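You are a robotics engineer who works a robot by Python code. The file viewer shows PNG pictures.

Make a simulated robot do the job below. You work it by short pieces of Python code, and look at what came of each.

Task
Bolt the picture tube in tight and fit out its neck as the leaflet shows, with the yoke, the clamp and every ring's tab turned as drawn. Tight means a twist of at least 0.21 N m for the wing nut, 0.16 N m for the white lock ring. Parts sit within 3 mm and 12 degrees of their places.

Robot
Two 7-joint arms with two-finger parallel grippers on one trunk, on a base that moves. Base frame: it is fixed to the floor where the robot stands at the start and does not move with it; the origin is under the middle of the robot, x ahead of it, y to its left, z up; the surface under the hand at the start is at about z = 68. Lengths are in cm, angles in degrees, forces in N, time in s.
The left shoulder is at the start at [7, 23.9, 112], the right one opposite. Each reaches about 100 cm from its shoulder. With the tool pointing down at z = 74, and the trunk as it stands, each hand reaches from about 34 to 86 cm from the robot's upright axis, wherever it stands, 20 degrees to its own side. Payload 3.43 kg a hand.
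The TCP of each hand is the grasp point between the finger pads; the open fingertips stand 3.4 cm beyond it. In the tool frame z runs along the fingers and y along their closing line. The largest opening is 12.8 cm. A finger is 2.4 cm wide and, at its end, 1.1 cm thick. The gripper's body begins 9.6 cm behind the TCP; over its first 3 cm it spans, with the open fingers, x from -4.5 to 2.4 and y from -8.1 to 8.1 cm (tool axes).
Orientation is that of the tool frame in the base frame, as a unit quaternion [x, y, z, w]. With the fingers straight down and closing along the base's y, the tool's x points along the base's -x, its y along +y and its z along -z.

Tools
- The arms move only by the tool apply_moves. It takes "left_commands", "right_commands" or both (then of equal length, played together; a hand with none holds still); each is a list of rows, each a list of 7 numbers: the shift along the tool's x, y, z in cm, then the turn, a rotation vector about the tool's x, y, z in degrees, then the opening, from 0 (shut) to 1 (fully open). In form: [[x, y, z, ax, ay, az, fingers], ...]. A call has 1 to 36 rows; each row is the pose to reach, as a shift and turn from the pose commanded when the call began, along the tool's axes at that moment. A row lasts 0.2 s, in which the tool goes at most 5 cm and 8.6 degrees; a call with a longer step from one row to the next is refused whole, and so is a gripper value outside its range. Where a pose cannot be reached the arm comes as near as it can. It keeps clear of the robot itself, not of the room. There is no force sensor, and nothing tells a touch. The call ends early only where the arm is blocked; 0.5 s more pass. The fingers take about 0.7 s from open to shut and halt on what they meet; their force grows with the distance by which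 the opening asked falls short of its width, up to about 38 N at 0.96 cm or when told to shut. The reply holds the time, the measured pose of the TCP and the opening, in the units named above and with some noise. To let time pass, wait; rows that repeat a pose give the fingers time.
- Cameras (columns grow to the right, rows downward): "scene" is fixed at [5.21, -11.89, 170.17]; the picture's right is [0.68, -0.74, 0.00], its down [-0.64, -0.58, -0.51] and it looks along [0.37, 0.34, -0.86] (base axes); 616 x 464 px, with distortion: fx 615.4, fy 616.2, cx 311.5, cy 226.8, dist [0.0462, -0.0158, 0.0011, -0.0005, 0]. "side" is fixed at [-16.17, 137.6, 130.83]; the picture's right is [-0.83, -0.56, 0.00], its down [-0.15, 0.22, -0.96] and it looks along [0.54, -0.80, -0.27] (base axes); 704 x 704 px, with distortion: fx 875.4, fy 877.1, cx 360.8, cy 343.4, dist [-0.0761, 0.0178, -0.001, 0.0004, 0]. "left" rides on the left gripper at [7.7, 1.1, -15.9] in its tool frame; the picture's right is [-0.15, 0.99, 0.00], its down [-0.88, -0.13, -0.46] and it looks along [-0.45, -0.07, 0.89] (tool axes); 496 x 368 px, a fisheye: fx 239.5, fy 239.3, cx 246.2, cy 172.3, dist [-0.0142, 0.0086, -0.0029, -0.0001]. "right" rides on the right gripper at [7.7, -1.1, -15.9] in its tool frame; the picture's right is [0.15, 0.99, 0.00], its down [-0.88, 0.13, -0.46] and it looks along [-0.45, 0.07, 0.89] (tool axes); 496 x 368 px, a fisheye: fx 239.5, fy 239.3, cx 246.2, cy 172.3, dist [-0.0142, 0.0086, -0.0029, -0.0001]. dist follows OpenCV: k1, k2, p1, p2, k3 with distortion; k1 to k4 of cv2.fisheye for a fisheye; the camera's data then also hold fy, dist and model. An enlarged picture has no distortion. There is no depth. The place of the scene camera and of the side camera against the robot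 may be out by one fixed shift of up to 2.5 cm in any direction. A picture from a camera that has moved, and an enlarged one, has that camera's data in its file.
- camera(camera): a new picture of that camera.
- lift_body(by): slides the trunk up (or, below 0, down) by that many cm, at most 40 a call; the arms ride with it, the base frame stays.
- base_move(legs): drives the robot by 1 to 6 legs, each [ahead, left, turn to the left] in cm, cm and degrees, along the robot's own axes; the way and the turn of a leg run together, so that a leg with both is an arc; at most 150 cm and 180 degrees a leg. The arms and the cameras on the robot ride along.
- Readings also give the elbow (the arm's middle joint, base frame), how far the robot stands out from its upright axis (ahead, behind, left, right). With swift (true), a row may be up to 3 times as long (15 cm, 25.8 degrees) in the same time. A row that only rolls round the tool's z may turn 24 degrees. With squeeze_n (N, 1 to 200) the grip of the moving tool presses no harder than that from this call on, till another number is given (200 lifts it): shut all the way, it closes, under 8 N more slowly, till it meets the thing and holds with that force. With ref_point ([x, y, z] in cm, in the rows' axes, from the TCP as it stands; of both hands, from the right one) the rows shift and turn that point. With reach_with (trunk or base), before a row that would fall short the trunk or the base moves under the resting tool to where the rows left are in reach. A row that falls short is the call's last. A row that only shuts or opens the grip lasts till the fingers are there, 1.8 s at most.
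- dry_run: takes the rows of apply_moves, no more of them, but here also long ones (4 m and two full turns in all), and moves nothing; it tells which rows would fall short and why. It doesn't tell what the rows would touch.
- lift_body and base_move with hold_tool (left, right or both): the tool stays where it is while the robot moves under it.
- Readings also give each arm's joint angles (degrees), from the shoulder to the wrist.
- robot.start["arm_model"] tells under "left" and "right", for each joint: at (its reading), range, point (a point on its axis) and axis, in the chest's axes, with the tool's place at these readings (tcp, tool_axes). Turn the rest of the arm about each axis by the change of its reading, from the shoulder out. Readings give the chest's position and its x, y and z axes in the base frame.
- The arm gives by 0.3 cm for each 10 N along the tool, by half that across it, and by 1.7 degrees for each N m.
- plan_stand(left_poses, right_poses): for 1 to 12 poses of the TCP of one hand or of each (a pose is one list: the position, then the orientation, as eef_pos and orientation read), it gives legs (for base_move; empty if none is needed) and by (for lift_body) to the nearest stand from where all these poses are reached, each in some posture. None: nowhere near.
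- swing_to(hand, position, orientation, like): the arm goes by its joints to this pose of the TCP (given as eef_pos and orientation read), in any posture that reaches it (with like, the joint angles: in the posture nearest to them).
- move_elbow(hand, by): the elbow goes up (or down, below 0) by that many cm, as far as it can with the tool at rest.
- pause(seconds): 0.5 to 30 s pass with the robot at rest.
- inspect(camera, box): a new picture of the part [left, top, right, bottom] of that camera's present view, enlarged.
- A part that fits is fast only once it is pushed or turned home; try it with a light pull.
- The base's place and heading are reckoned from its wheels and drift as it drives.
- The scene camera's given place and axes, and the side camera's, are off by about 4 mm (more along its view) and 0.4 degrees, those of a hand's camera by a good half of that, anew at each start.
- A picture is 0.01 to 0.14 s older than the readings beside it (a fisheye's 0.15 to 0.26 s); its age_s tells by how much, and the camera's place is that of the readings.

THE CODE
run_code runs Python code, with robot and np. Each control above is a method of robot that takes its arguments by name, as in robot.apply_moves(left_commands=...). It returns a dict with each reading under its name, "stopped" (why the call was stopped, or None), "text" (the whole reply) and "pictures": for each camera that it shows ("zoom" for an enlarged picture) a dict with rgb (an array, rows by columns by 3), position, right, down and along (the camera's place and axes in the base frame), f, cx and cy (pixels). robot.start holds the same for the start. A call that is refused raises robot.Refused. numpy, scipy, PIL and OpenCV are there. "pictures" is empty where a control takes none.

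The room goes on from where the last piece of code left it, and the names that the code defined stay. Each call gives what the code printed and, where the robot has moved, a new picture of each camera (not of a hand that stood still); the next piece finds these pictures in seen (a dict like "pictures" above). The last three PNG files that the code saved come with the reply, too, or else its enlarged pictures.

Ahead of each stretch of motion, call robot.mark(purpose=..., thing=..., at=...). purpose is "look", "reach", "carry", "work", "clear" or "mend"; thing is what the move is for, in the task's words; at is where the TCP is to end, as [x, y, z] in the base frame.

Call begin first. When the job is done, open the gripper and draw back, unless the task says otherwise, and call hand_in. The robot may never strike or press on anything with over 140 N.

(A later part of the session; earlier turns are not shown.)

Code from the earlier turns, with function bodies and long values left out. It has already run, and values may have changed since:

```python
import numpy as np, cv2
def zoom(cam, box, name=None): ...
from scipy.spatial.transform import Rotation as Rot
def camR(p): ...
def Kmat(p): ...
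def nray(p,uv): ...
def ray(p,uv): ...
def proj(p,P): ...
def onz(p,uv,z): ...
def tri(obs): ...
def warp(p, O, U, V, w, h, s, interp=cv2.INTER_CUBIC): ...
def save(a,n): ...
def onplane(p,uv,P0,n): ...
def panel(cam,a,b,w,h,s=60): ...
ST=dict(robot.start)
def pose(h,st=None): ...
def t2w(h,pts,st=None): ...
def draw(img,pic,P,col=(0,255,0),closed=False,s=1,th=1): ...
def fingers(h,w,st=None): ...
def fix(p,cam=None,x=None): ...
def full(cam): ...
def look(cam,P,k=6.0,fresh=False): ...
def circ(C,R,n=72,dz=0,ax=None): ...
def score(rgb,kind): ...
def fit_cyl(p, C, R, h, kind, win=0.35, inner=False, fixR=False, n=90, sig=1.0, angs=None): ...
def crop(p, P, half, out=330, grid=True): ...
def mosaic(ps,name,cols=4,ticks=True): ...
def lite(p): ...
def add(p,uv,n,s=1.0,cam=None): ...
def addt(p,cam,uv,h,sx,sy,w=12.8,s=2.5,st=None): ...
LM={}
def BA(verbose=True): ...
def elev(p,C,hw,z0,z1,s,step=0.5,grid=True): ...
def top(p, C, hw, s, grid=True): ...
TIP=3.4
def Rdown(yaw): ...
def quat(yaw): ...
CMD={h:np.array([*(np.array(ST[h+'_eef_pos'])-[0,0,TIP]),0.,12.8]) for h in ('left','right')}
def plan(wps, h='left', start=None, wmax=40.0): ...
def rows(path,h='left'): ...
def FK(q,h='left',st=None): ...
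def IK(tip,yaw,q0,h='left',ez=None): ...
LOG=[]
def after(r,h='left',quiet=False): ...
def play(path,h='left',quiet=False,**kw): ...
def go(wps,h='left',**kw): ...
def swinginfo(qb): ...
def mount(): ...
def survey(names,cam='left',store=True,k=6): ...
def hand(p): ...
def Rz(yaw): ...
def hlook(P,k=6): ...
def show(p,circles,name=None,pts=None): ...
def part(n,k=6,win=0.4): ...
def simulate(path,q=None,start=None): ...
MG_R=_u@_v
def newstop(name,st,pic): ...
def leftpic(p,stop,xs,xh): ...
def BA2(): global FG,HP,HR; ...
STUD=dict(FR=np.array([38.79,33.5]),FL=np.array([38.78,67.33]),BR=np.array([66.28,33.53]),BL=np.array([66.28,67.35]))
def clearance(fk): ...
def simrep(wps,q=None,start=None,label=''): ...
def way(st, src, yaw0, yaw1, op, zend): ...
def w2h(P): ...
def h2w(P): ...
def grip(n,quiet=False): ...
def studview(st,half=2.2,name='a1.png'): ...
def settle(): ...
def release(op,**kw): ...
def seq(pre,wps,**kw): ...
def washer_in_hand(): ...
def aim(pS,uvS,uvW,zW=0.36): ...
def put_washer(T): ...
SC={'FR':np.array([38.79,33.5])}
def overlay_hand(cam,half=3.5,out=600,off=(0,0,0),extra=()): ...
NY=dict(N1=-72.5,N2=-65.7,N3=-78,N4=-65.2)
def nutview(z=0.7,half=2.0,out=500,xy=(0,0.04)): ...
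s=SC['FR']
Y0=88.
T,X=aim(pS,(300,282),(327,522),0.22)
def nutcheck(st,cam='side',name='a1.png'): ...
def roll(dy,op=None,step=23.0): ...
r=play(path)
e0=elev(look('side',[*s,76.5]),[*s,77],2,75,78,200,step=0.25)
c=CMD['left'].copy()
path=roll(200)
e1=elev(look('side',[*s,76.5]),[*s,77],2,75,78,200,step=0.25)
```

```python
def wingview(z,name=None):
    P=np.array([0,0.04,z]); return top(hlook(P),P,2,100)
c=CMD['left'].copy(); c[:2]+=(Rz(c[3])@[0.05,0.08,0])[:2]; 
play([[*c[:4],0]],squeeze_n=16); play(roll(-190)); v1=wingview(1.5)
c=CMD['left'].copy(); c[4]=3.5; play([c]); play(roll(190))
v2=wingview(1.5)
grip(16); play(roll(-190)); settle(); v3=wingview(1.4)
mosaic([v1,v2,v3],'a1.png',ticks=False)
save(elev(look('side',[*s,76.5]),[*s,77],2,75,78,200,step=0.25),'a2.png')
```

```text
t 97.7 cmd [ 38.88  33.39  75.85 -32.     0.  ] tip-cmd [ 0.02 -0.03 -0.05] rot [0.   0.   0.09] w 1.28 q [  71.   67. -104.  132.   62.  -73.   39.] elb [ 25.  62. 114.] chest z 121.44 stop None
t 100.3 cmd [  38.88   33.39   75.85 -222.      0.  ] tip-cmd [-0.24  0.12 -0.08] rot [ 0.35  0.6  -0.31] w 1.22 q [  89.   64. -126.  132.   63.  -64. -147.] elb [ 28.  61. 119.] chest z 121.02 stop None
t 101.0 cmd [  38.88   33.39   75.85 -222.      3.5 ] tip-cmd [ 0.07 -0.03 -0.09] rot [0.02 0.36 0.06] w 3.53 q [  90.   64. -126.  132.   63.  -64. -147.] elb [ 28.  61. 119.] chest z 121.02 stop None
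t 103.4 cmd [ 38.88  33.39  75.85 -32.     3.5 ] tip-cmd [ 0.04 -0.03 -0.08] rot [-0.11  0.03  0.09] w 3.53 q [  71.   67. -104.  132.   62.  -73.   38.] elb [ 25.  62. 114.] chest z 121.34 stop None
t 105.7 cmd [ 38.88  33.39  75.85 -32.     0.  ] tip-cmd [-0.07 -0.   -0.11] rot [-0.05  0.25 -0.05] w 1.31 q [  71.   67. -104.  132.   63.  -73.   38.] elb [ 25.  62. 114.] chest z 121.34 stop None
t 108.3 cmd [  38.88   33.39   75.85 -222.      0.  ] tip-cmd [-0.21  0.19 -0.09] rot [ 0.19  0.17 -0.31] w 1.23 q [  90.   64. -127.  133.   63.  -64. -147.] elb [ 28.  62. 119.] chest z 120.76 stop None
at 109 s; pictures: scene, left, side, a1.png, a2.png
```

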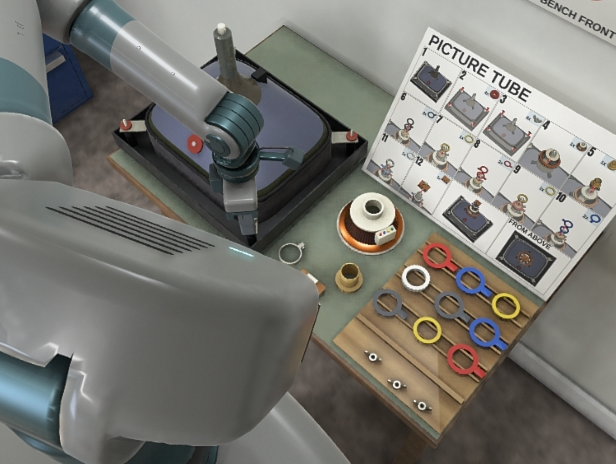

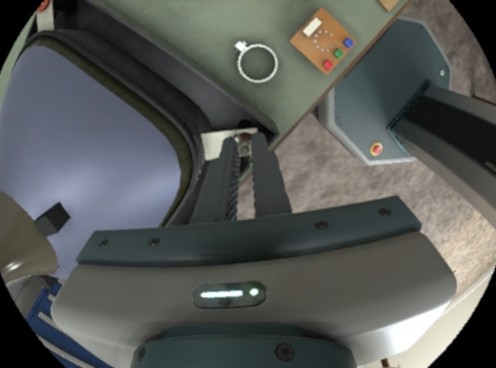

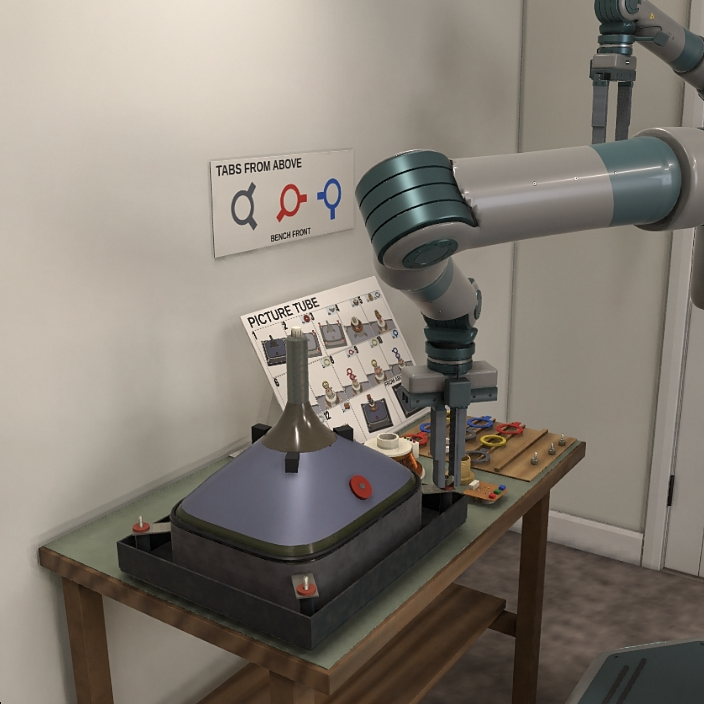

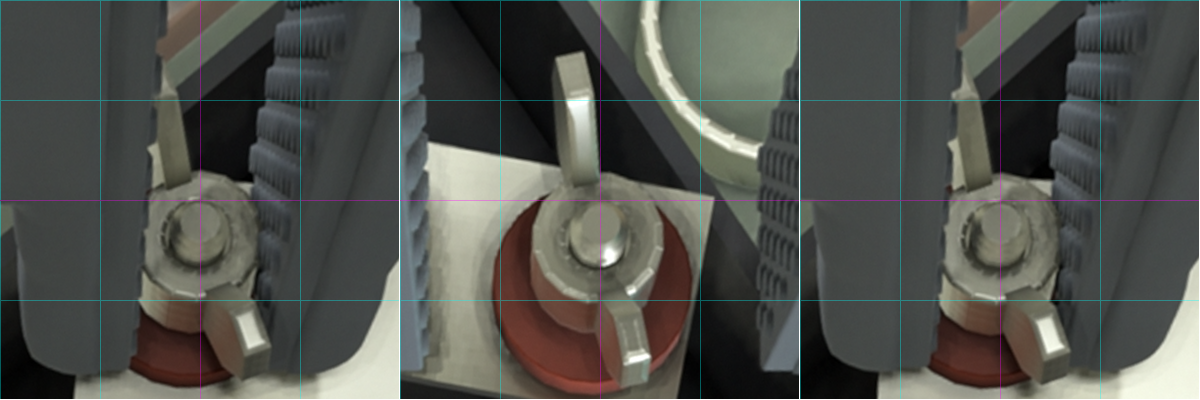

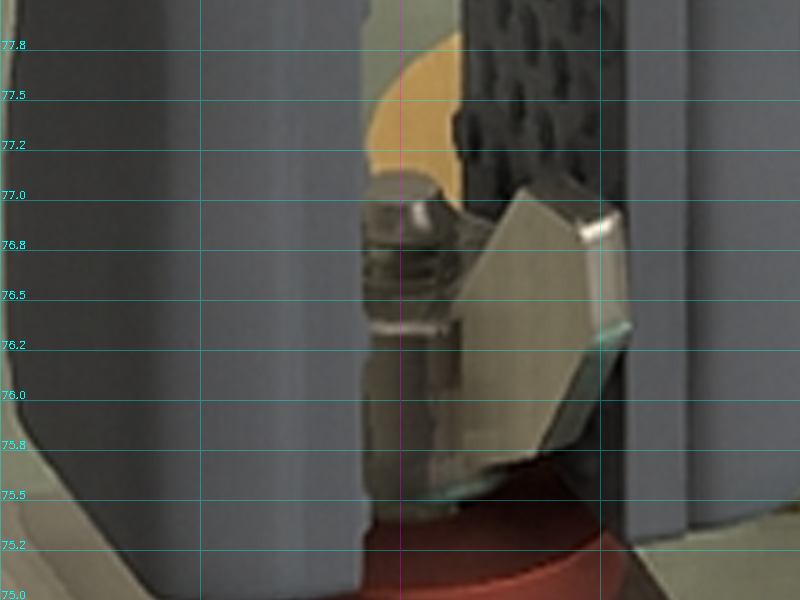

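```python
def openrow(op=3.5): c=CMD['left'].copy(); c[4]=op; return play([c],quiet=True)
play(roll(-16)); openrow()
path=roll(336); print(robot.dry_run(left_commands=rows(path))['text']); play(path)
v1=wingview(1.4); grip(16); v2=wingview(1.4)
play(roll(-336)); settle(); v3=wingview(1.3)
mosaic([v1,v2,v3],'a1.png',ticks=False)
save(elev(look('side',[*s,76.5]),[*s,77],2,75,78,200,step=0.25),'a2.png')
```

```text
t 109.7 cmd [  38.88   33.39   75.85 -238.      0.  ] tip-cmd [-0.17  0.22 -0.1 ] rot [ 0.21  0.14 -0.31] w 1.23 q [  92.   64. -129.  133.   63.  -63. -162.] elb [ 28.  61. 119.] chest z 120.75 stop None
every row is in reach
t 114.0 cmd [38.88 33.39 75.85 98.    3.5 ] tip-cmd [ 0.13 -0.1  -0.15] rot [0.31 0.18 0.11] w 3.51 q [ 60.  67. -91. 132.  62. -78. 166.] elb [ 24.  62. 111.] chest z 121.33 stop None
t 114.8 cmd [38.88 33.39 75.85 98.    0.  ] tip-cmd [ 0.04 -0.17 -0.17] rot [-0.01  0.16  0.19] w 3.09 q [ 60.  68. -91. 132.  62. -77. 166.] elb [ 24.  62. 112.] chest z 121.33 stop None
t 118.4 cmd [  38.88   33.39   75.85 -238.      0.  ] tip-cmd [-0.09  0.   -0.05] rot [-0.03  0.41  0.1 ] w 1.2 q [  90.   63. -128.  132.   63.  -63. -162.] elb [ 28.  61. 120.] chest z 121.41 stop None
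at 119 s; pictures: scene, left, side, a1.png, a2.png
```

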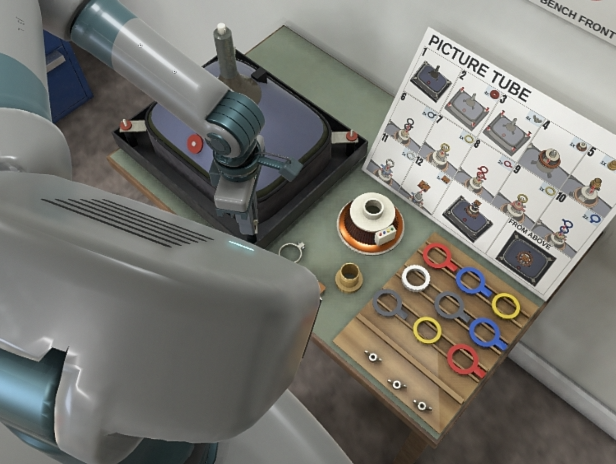

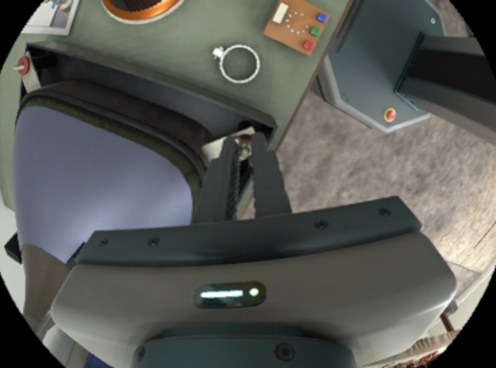

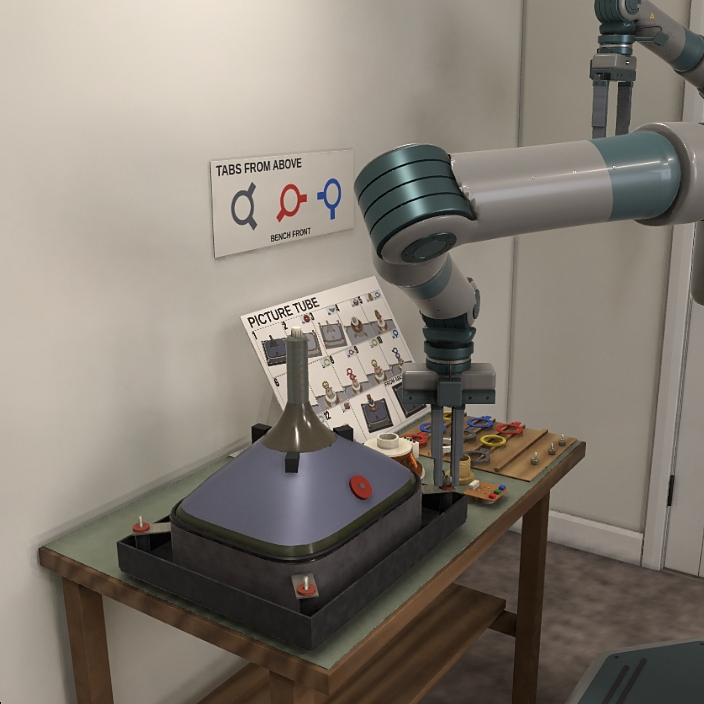

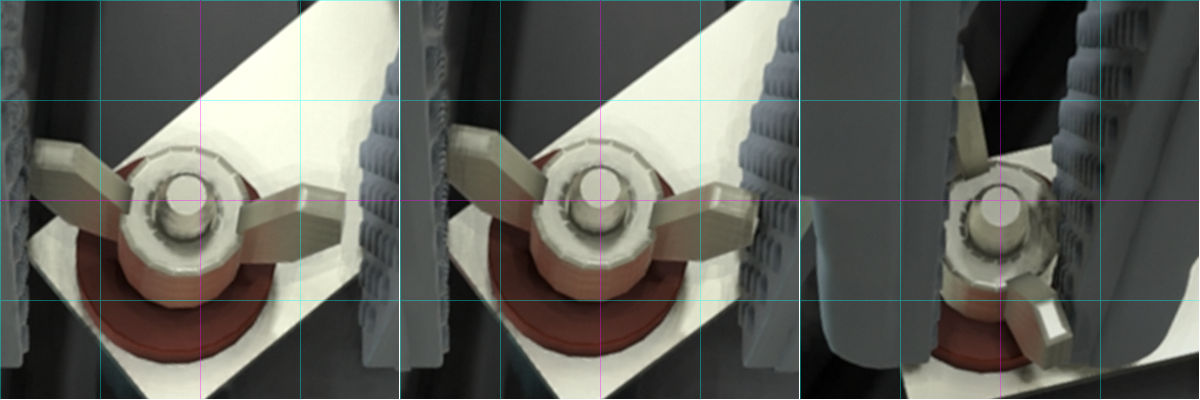

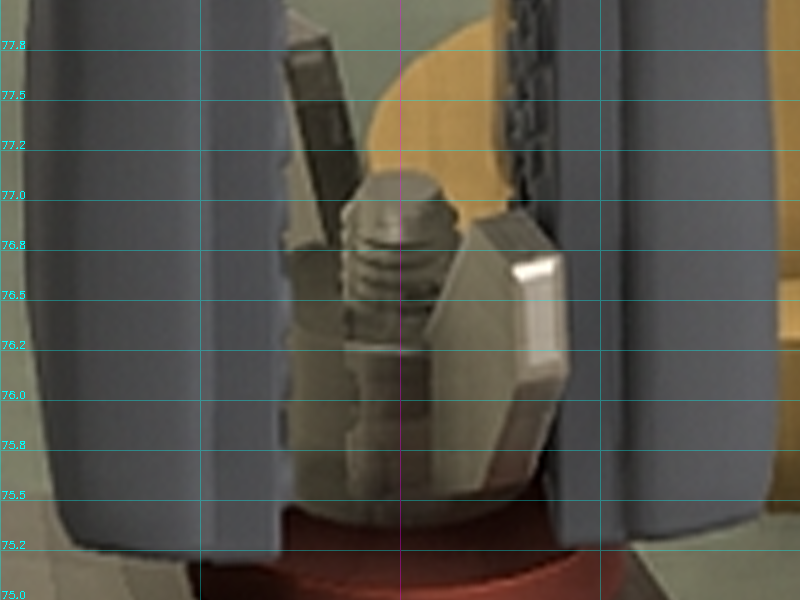

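```python
c=CMD['left'].copy(); c[:2]=[38.76,33.46]; c[4]=3.9; play([c],quiet=True)
play(roll(336)); v1=wingview(1.2); grip(16); v2=wingview(1.2)
play(roll(-230)); settle(); v3=wingview(1.2)
mosaic([v1,v2,v3],'a1.png',ticks=False)
save(elev(look('side',[*s,76.5]),[*s,77],2,75,78,200,step=0.25),'a2.png')
```

```text
t 123.4 cmd [38.76 33.46 75.85 98.    3.9 ] tip-cmd [ 0.1  -0.16 -0.05] rot [ 0.09 -0.08  0.11] w 3.91 q [ 60.  68. -91. 133.  62. -77. 166.] elb [ 24.  62. 112.] chest z 121.44 stop None
t 125.3 cmd [38.76 33.46 75.85 98.    0.  ] tip-cmd [ 0.1  -0.14 -0.03] rot [0.06 0.25 0.19] w 1.23 q [ 60.  68. -90. 132.  62. -77. 166.] elb [ 24.  62. 112.] chest z 121.44 stop None
t 128.1 cmd [  38.76   33.46   75.85 -132.      0.  ] tip-cmd [ 0.09 -0.13 -0.1 ] rot [ 0.12  0.3  -0.1 ] w 1.22 q [  80.   66. -114.  132.   63.  -69.  -60.] elb [ 27.  62. 117.] chest z 121.29 stop None
at 129 s; pictures: scene, left, side, a1.png, a2.png
```

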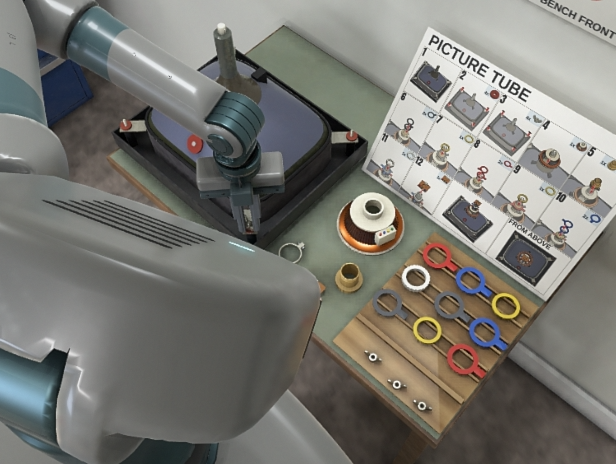

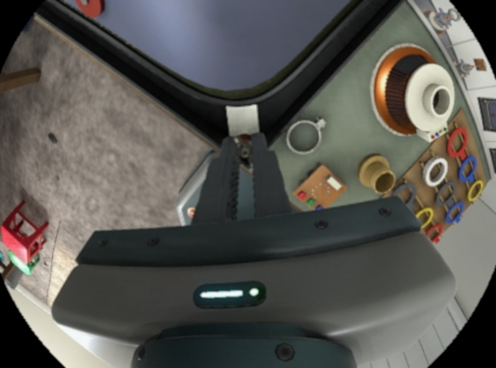

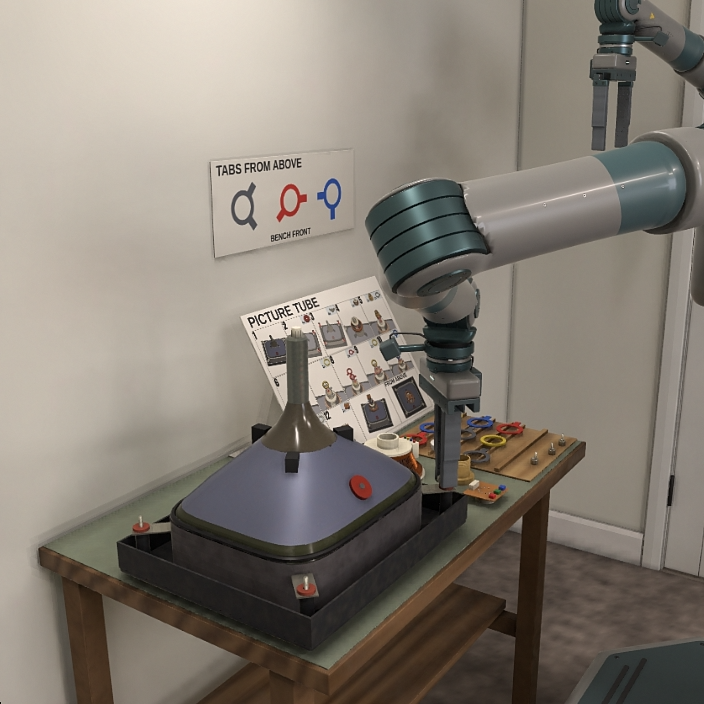

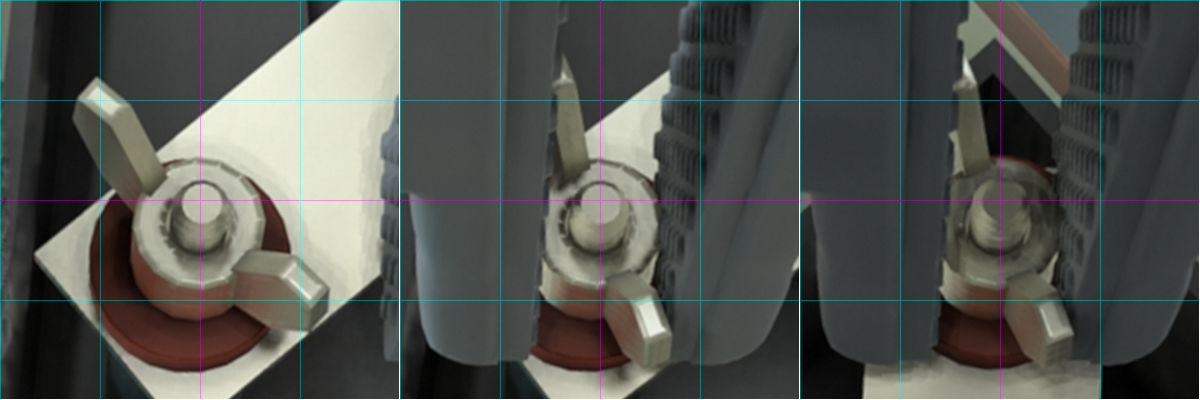

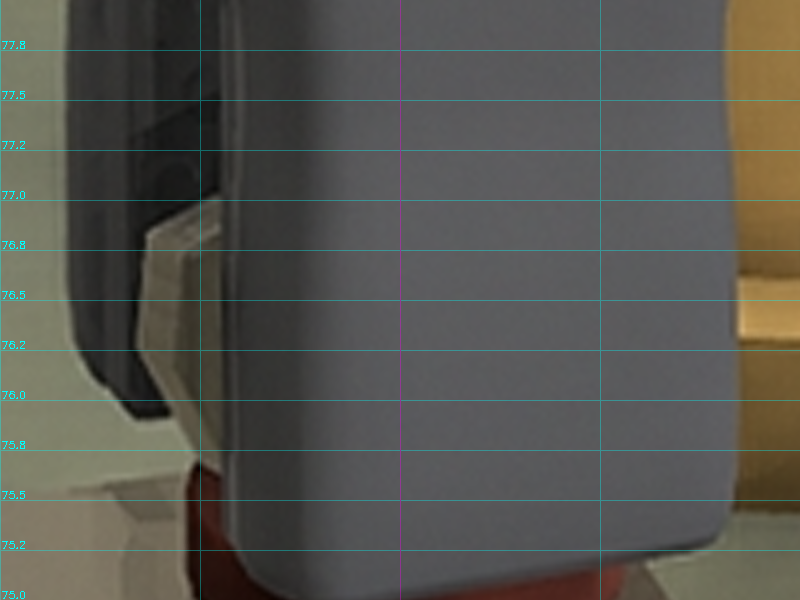

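```python
for k in range(3):
    play(roll(-106/3))
    if ST['left_width']>1.36: break
settle(); v3=wingview(1.2)
save(np.hstack([np.vstack([v3,np.zeros((200,400,3),np.uint8)]),elev(look('side',[*s,76.5]),[*s,77],2,75,78,200,step=0.25)]),'a2.png')
```

```text
t 129.6 cmd [  38.76   33.46   75.85 -167.33    0.  ] tip-cmd [ 0.1  -0.13 -0.11] rot [0.19 0.37 0.19] w 1.22 q [  84.   65. -120.  133.   63.  -67.  -94.] elb [ 27.  62. 118.] chest z 121.11 stop None
t 130.6 cmd [  38.76   33.46   75.85 -202.67    0.  ] tip-cmd [ 0.1  -0.13 -0.12] rot [ 0.16  0.2  -0.07] w 1.22 q [  87.   64. -123.  132.   63.  -65. -128.] elb [ 28.  62. 119.] chest z 121.49 stop None
t 131.7 cmd [  38.76   33.46   75.85 -238.      0.  ] tip-cmd [ 0.09 -0.14 -0.13] rot [ 0.01  0.26 -0.05] w 1.22 q [  92.   63. -129.  132.   63.  -63. -162.] elb [ 29.  61. 120.] chest z 121.23 stop None
at 132 s; pictures: scene, left, side, a2.png
```

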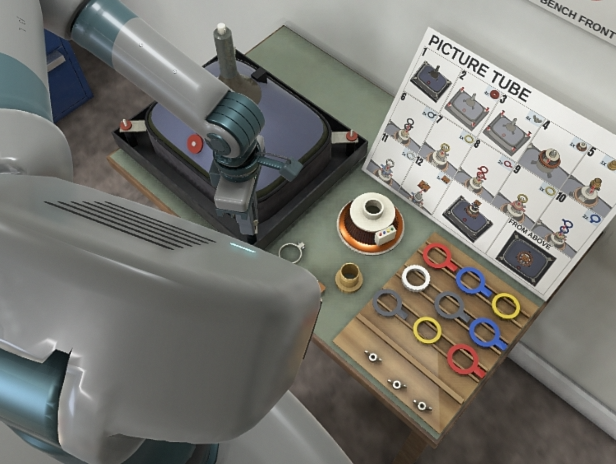

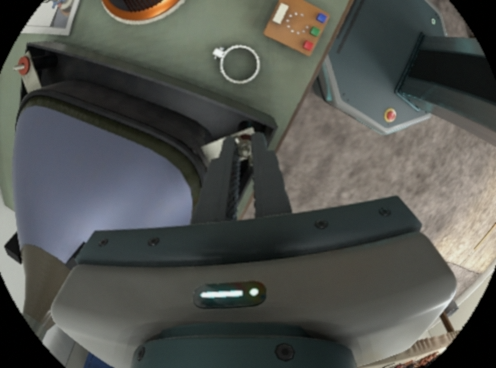

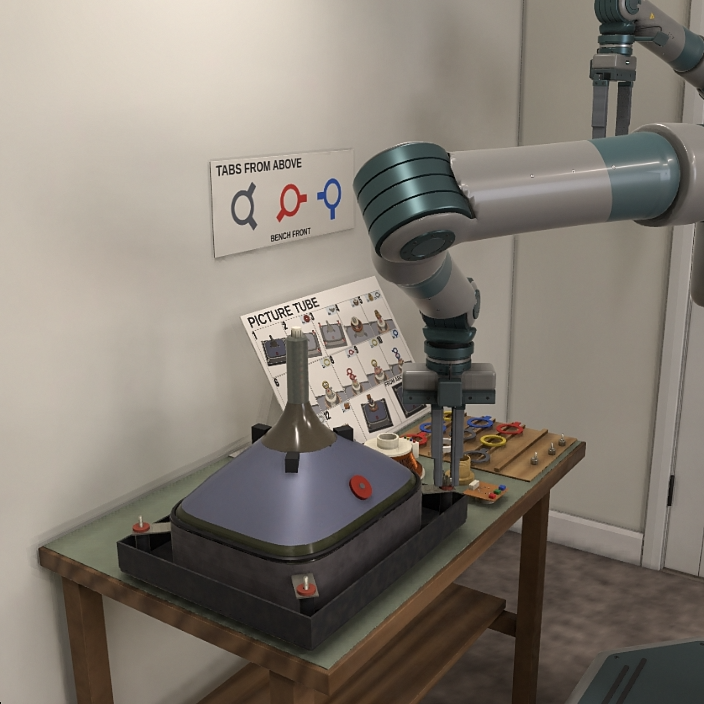

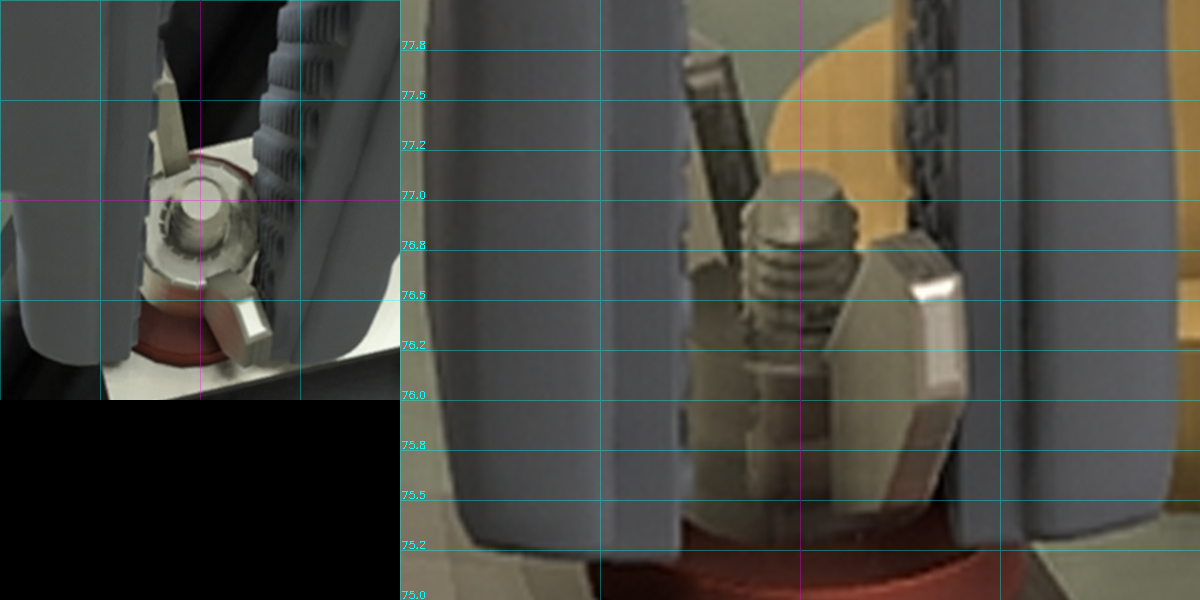

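```python
openrow(3.9); play(roll(183),quiet=True); grip(16)
for k in range(8):
    c=CMD['left'].copy(); c[3]-=22; play([c])
    if ST['left_width']>1.34 or LOG[-1][3][2]>0.7: break
settle(); v3=wingview(1.2)
save(np.hstack([np.vstack([v3,np.zeros((200,400,3),np.uint8)]),elev(look('side',[*s,76.5]),[*s,77],2,75,78,200,step=0.25)]),'a2.png')
```

```text
t 137.1 cmd [ 38.76  33.46  75.85 -55.     0.  ] tip-cmd [ 0.1  -0.11  0.01] rot [ 0.05  0.1  -0.03] w 1.19 q [  74.   67. -106.  133.   63.  -72.   16.] elb [ 25.  62. 115.] chest z 120.9 stop None
t 137.8 cmd [ 38.76  33.46  75.85 -77.     0.  ] tip-cmd [ 0.08 -0.12  0.01] rot [0.05 0.25 0.07] w 1.18 q [  75.   67. -109.  132.   63.  -71.   -6.] elb [ 26.  62. 115.] chest z 121.23 stop None
t 138.5 cmd [ 38.76  33.46  75.85 -99.     0.  ] tip-cmd [ 0.04 -0.13  0.  ] rot [-0.12  0.5   0.24] w 1.19 q [  77.   66. -110.  132.   63.  -70.  -27.] elb [ 26.  62. 115.] chest z 121.23 stop None
t 139.2 cmd [  38.76   33.46   75.85 -121.      0.  ] tip-cmd [-0.   -0.19 -0.06] rot [-0.07  0.36  0.18] w 1.23 q [  80.   66. -114.  133.   63.  -69.  -49.] elb [ 27.  62. 117.] chest z 120.96 stop None
t 139.9 cmd [  38.76   33.46   75.85 -143.      0.  ] tip-cmd [-0.01 -0.17 -0.06] rot [0.18 0.54 0.7 ] w 1.27 q [  81.   66. -116.  132.   64.  -69.  -70.] elb [ 26.  62. 117.] chest z 120.97 stop None
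at 140 s; pictures: scene, left, side, a2.png
```

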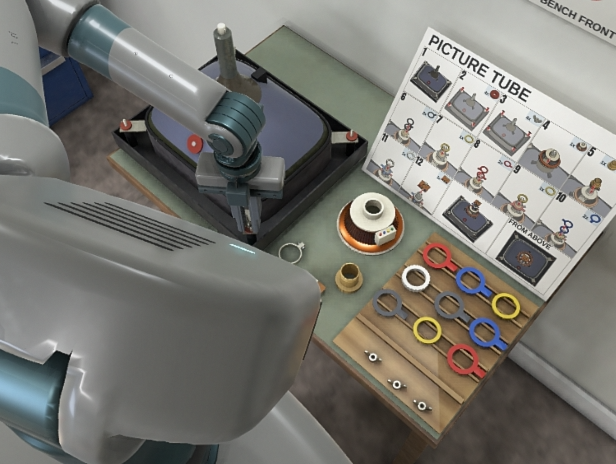

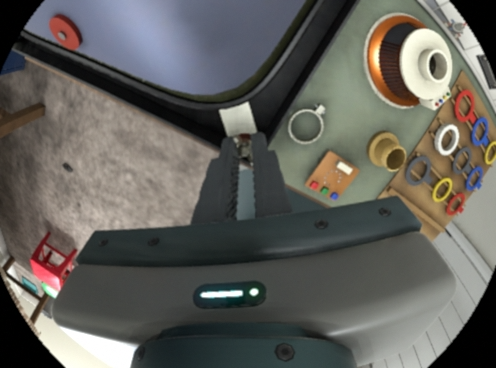

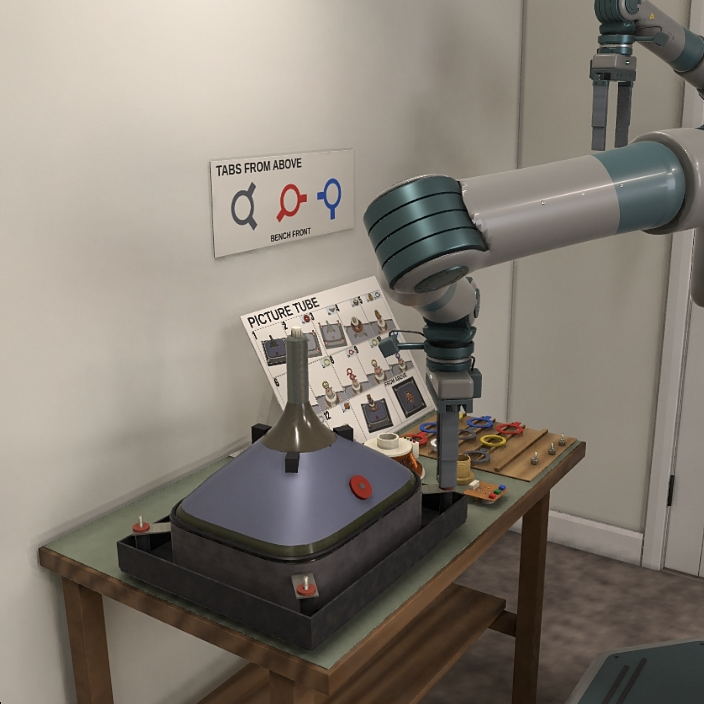

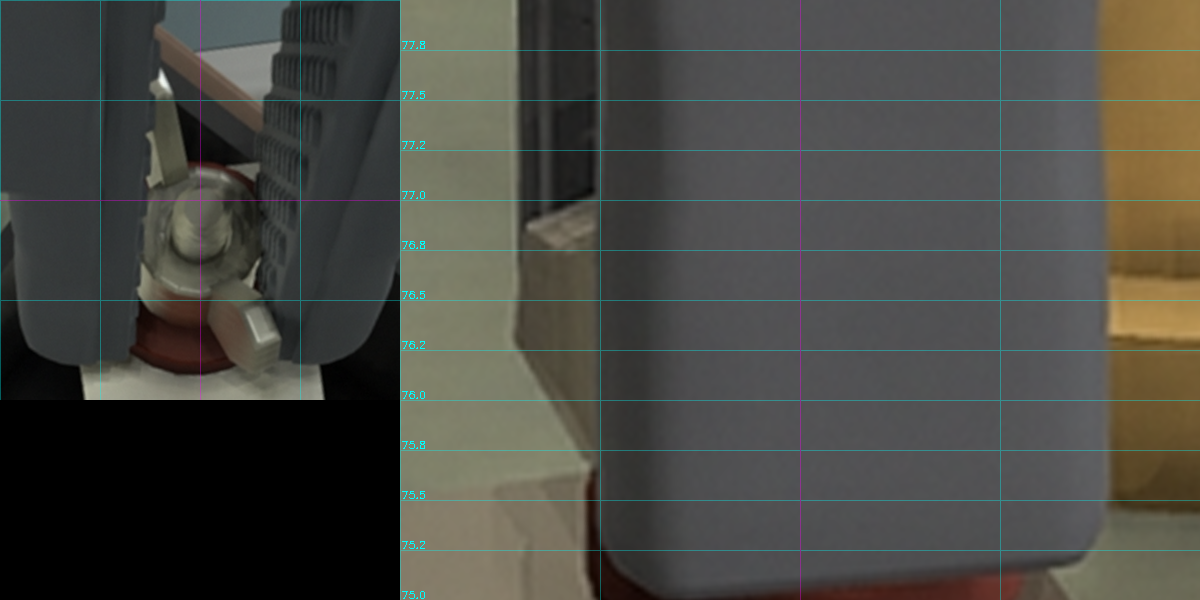

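```python
pa=full('left')
c=CMD['left'].copy(); c[3]-=8; play([c]); settle(); v4=wingview(1.2); mosaic([v3,v4],'a1.png',ticks=False)
def camyaw():
    f=full('left'); R=f['R0'].T@MG_R; return np.degrees(Rot.from_matrix(R@Rdown(CMD['left'][3]).T).as_rotvec())
print(camyaw(), ST['left_joint angles'])
```

```text
t 141.0 cmd [  38.76   33.46   75.85 -151.      0.  ] tip-cmd [-0.01 -0.17 -0.06] rot [0.02 0.36 0.91] w 1.27 q [  82.   66. -116.  133.   63.  -68.  -77.] elb [ 27.  62. 117.] chest z 120.97 stop None
[-0.24  0.33  0.75] [81.8, 65.9, -116.5, 132.6, 63.2, -68.2, -77.5]
at 141 s; pictures: scene, left, side, a1.png
```

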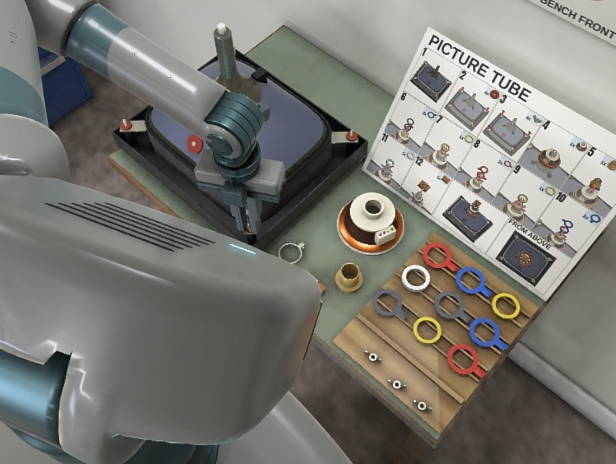

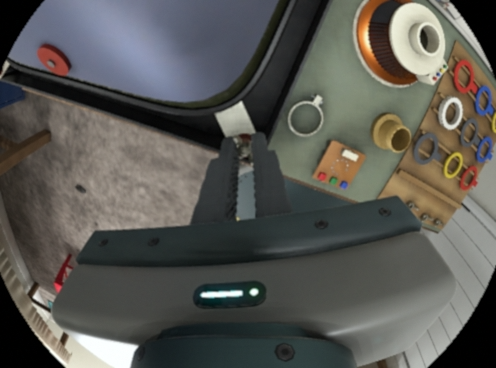

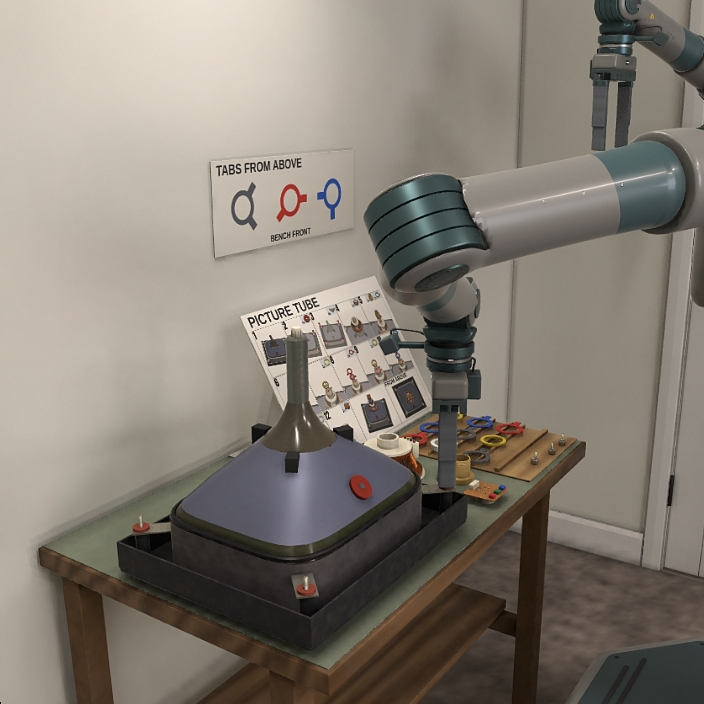

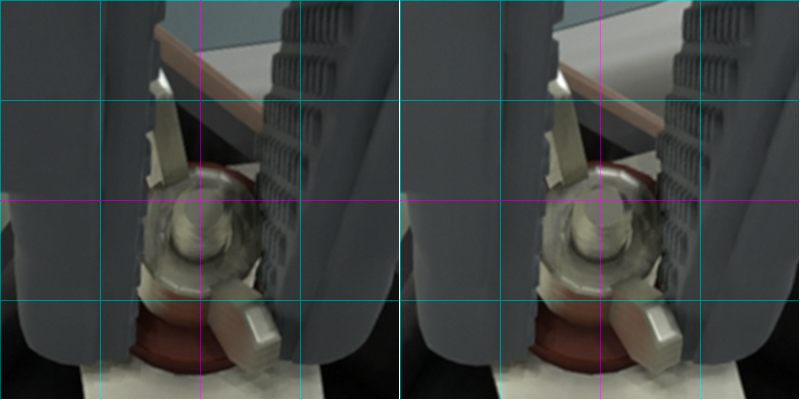

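```python
c=CMD['left'].copy(); c[3]-=10; play([c]); v5=wingview(1.2); mosaic([v4,v5],'a1.png',ticks=False)
print(camyaw(), ST['left_joint angles'])
```

```text
t 142.2 cmd [  38.76   33.46   75.85 -161.      0.  ] tip-cmd [-0.01 -0.16 -0.06] rot [-0.06  0.34  0.92] w 1.32 q [  84.   66. -119.  133.   64.  -67.  -87.] elb [ 27.  62. 117.] chest z 120.85 stop None
[-0.08  0.53  1.07] [84.2, 65.6, -119.1, 132.8, 63.5, -67.3, -86.7]
at 142 s; pictures: scene, left, side, a1.png
```

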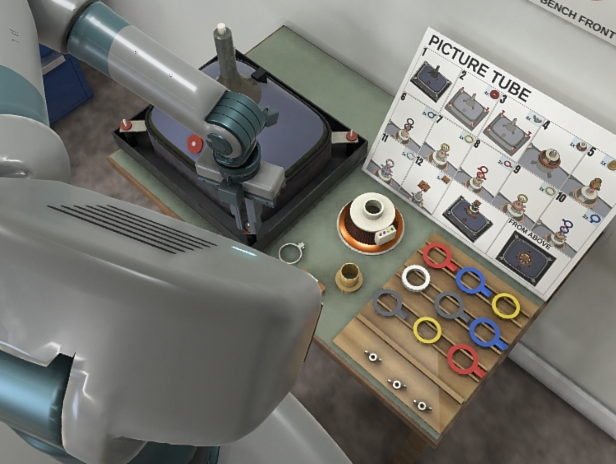

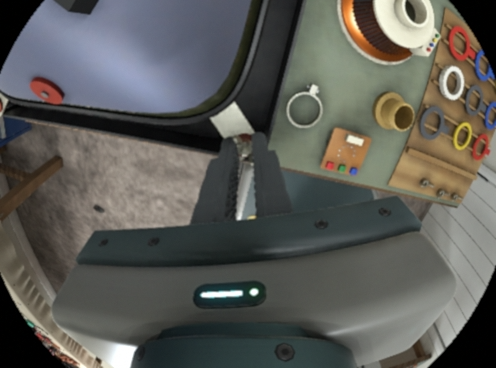

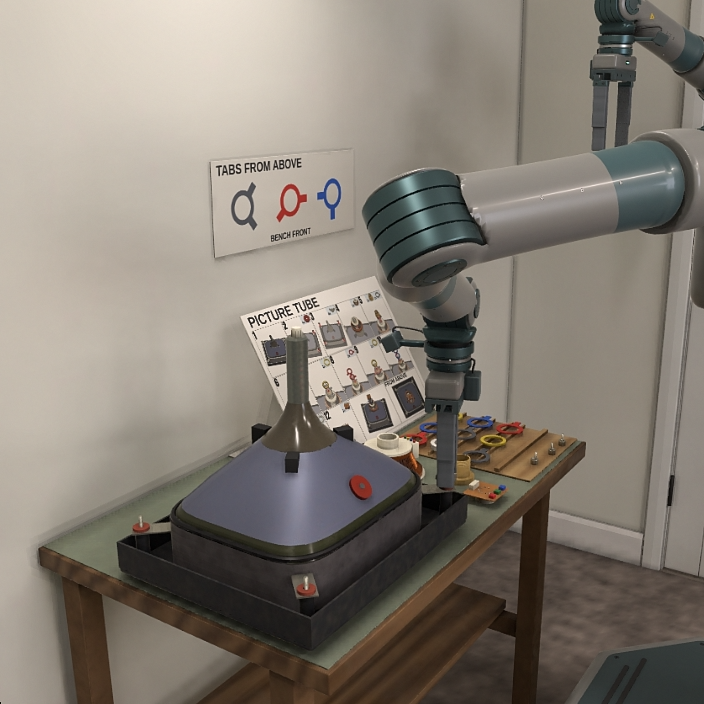

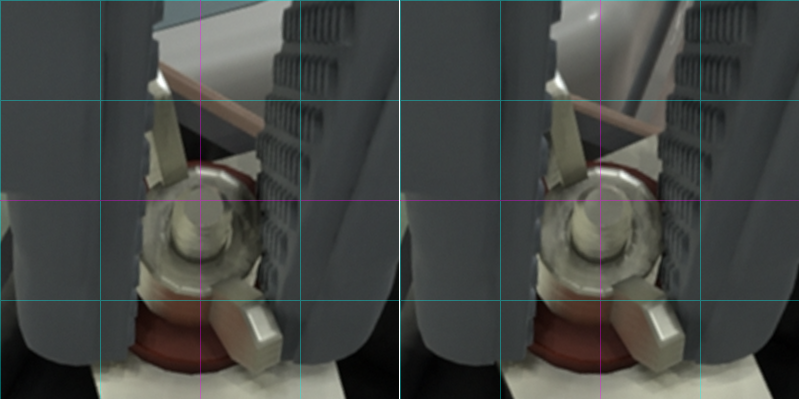

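```python
DZ=-0.02
def fetch_nut(n,wps):
    N=LM[n]; y=NY[n]
    robot.mark(purpose='reach',thing='wing nut',at=[N[0],N[1],68.62+TIP])
    seq([],wps+[(N[0],N[1],78,y,2.3,22,4),(N[0],N[1],71,y,2.3,12),(N[0],N[1],68.62,y,2.3,5)])
    grip(20); assert 1.1<ST['left_width']<1.45
def yaw_for(wfun,j7=163.):
    Y=0.
    for i in range(3):
        q=simulate(plan(wfun(Y)))[-1][0]; Y+=j7-q[6] if q[6]<169 else -25
    return round(Y)
def hover_pt(s,Y): return s+(Rz(Y)@[1.1,0,0])[:2]
c=CMD['left'].copy()
robot.mark(purpose='clear',thing='wing nut',at=[c[0],c[1],81+TIP])
openrow(3.0)
fetch_nut('N3',[(c[0],c[1],79,c[3],3.0,12,1),(c[0]-0.3,c[1]-4,82,c[3]+18,3.0,20,2)])
s0=STUD['FR']; eFR=elev(look('side',[*s0,76.5]),[*s0,77],2.5,74.5,78.5,125)
p,im=nutview(); c=CMD['left'].copy(); s=SC['FL']
def wf(Y):
    hv=hover_pt(s,Y); y=c[3]
    return [(c[0],c[1],76,y+8,0,10,3),(36.5,32,84,y+0.5*(Y-y),0,22,8),(hv[0]-0.5,hv[1]-2,83,Y-10,0,22,2),(hv[0],hv[1],78.4,Y,0,8)]
Y0=yaw_for(wf); print(Y0)
robot.mark(purpose='carry',thing='wing nut',at=[s[0],s[1],77+TIP])
seq([],wf(Y0)); settle()
p,im2=nutview(); save(np.hstack([im,im2,eFR]),'a2.png')
pS,P=studview('FL'); print(P)
```

```text
rows 18 clear 8.2 err 0.00 q [  65.   21. -107.  121.   56.  -81.   28.]
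t 147.2 cmd [ 37.16   3.6   68.62 -78.     2.3 ] tip-cmd [ 0.04 -0.15 -0.01] rot [ 0.07  0.09 -0.07] w 2.36 q [  64.   20. -107.  121.   55.  -82.   28.] elb [ 44.  36. 102.] chest z 121.16 stop None
t 148.6 cmd [ 37.16   3.6   68.62 -78.     0.  ] tip-cmd [ 0.12 -0.15  0.01] rot [-0.06 -0.25 -0.14] w 1.24 q [  64.   21. -107.  121.   55.  -82.   28.] elb [ 44.  36. 102.] chest z 121.16 stop None
159
rows 35 clear 6.5 err 0.28 q [ 58.  93. -86.  97.  88. -62. 163.]
t 156.6 cmd [ 37.67  67.79  78.4  159.     0.  ] tip-cmd [-0.    0.04  0.08] rot [-0.02 -0.11 -0.09] w 1.24 q [ 54.  94. -81.  98.  88. -62. 164.] elb [  8.  67. 121.] chest z 120.94 stop None
[-1.2   0.04 -1.38]
at 157 s; pictures: scene, left, side, a2.png, a1.png
```

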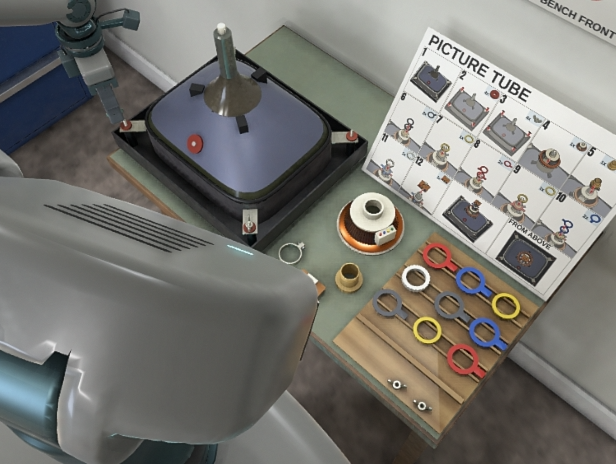

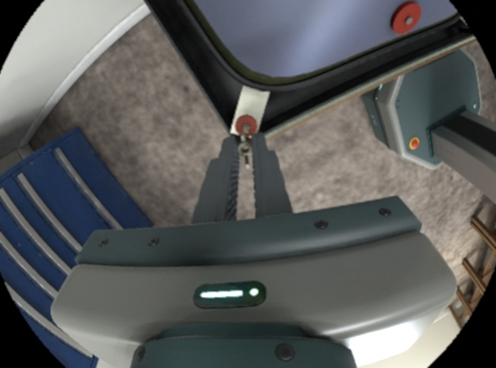

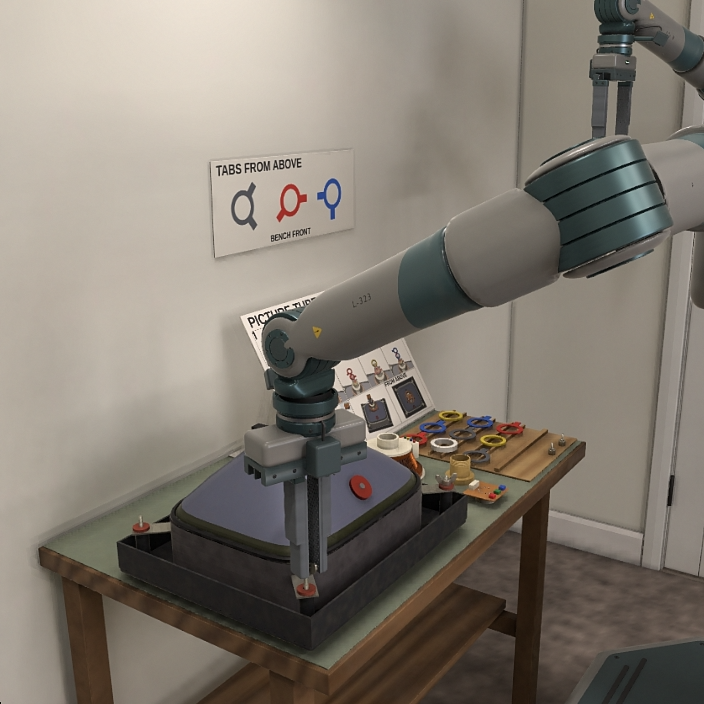

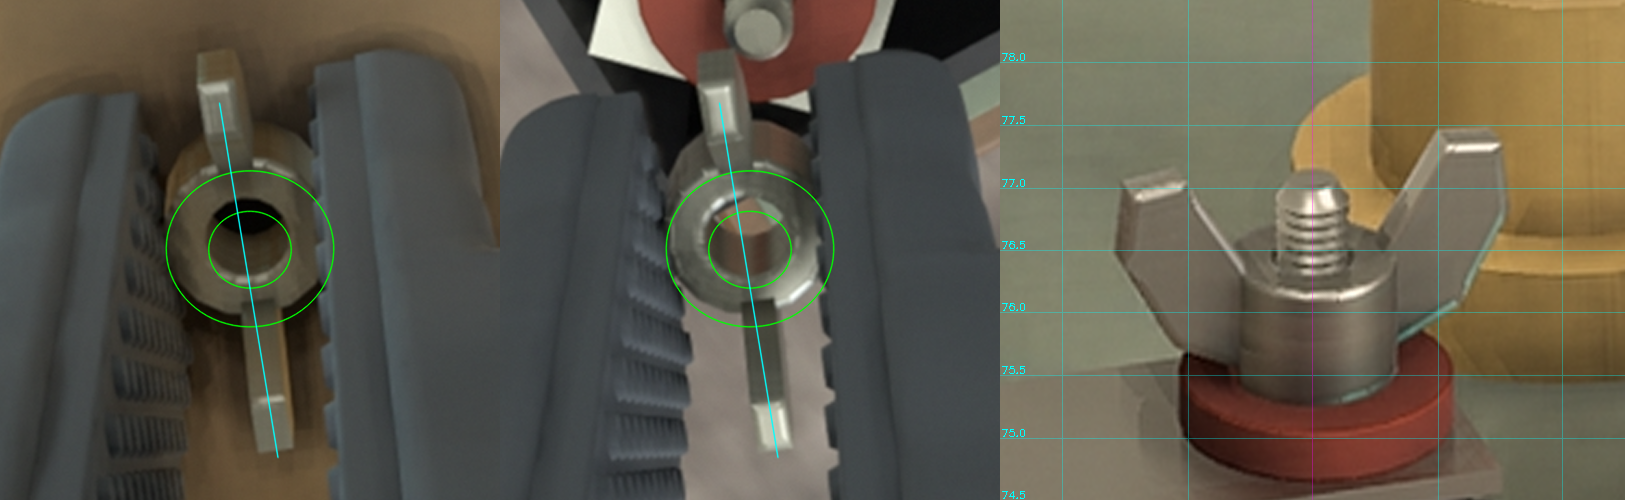

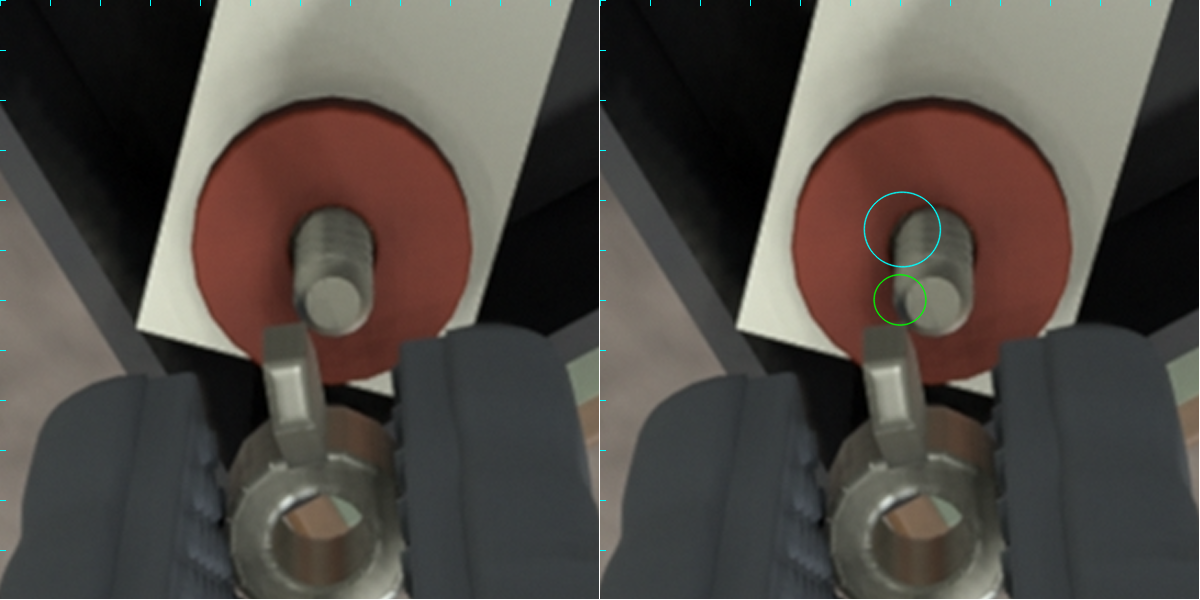

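```python
T,X=aim(pS,(333,304),(322,517),0.22)
off=np.r_[STUD['FL']-X[:2],0]; print(off)
pc,im=overlay_hand('side',2.5,off=off,extra=[(h2w([-0.09,0.03,-0.22])+off,0.67),([*STUD['FL'],77],0.19)]); mosaic([pc,im],'a1.png')
```

```text
stud in hand [-1.13  0.27 -1.38] part [-0.11  0.04  0.22] stud as cmd [38.63 67.13 77.  ] T [38.54 67.21]
[0.15 0.2  0.  ]
at 157 s; pictures: a1.png
```

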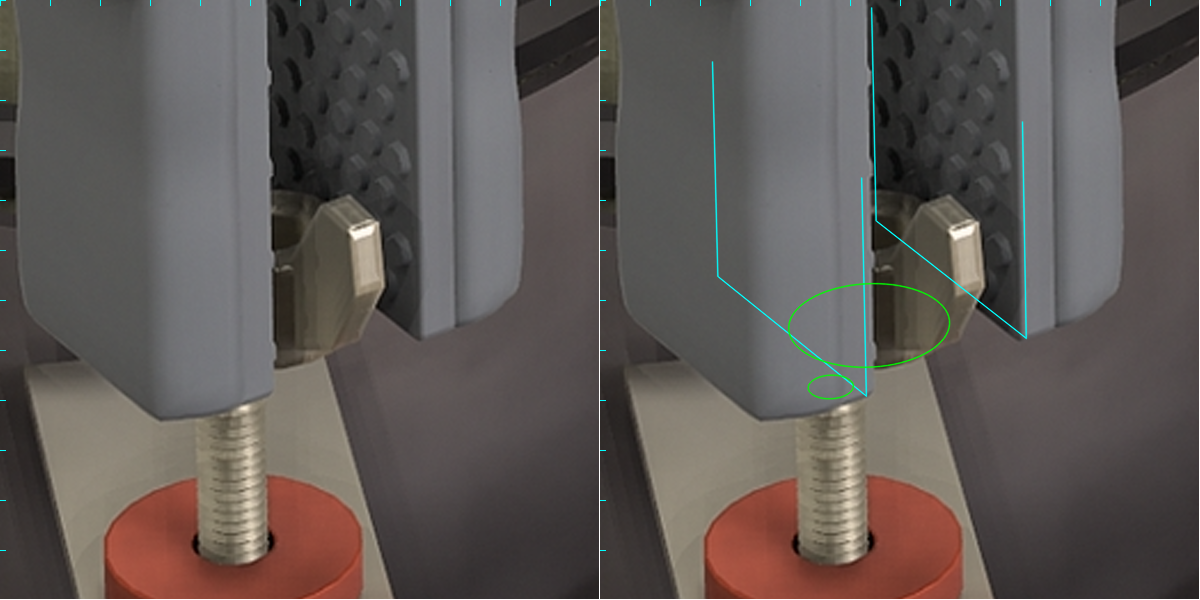

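```python
def seat_nut(T,Y0):
    robot.mark(purpose='work',thing='wing nut',at=[T[0],T[1],76.0+TIP])
    go([(T[0],T[1],77.75,Y0,0,4,0.3),(T[0],T[1],76.7,Y0,0,1.5),(T[0],T[1],76.0,Y0,0,2)])
seat_nut(T,Y0); settle(); nutcheck('FL')
```

```text
t 158.9 cmd [ 38.54  67.21  76.   159.     0.  ] tip-cmd [0.2  0.01 0.23] rot [ 0.09 -0.13 -0.09] w 1.24 q [ 52.  92. -82.  97.  87. -60. 165.] elb [  9.  67. 120.] chest z 120.94 stop None
at 159 s; pictures: scene, left, side, a1.png
```

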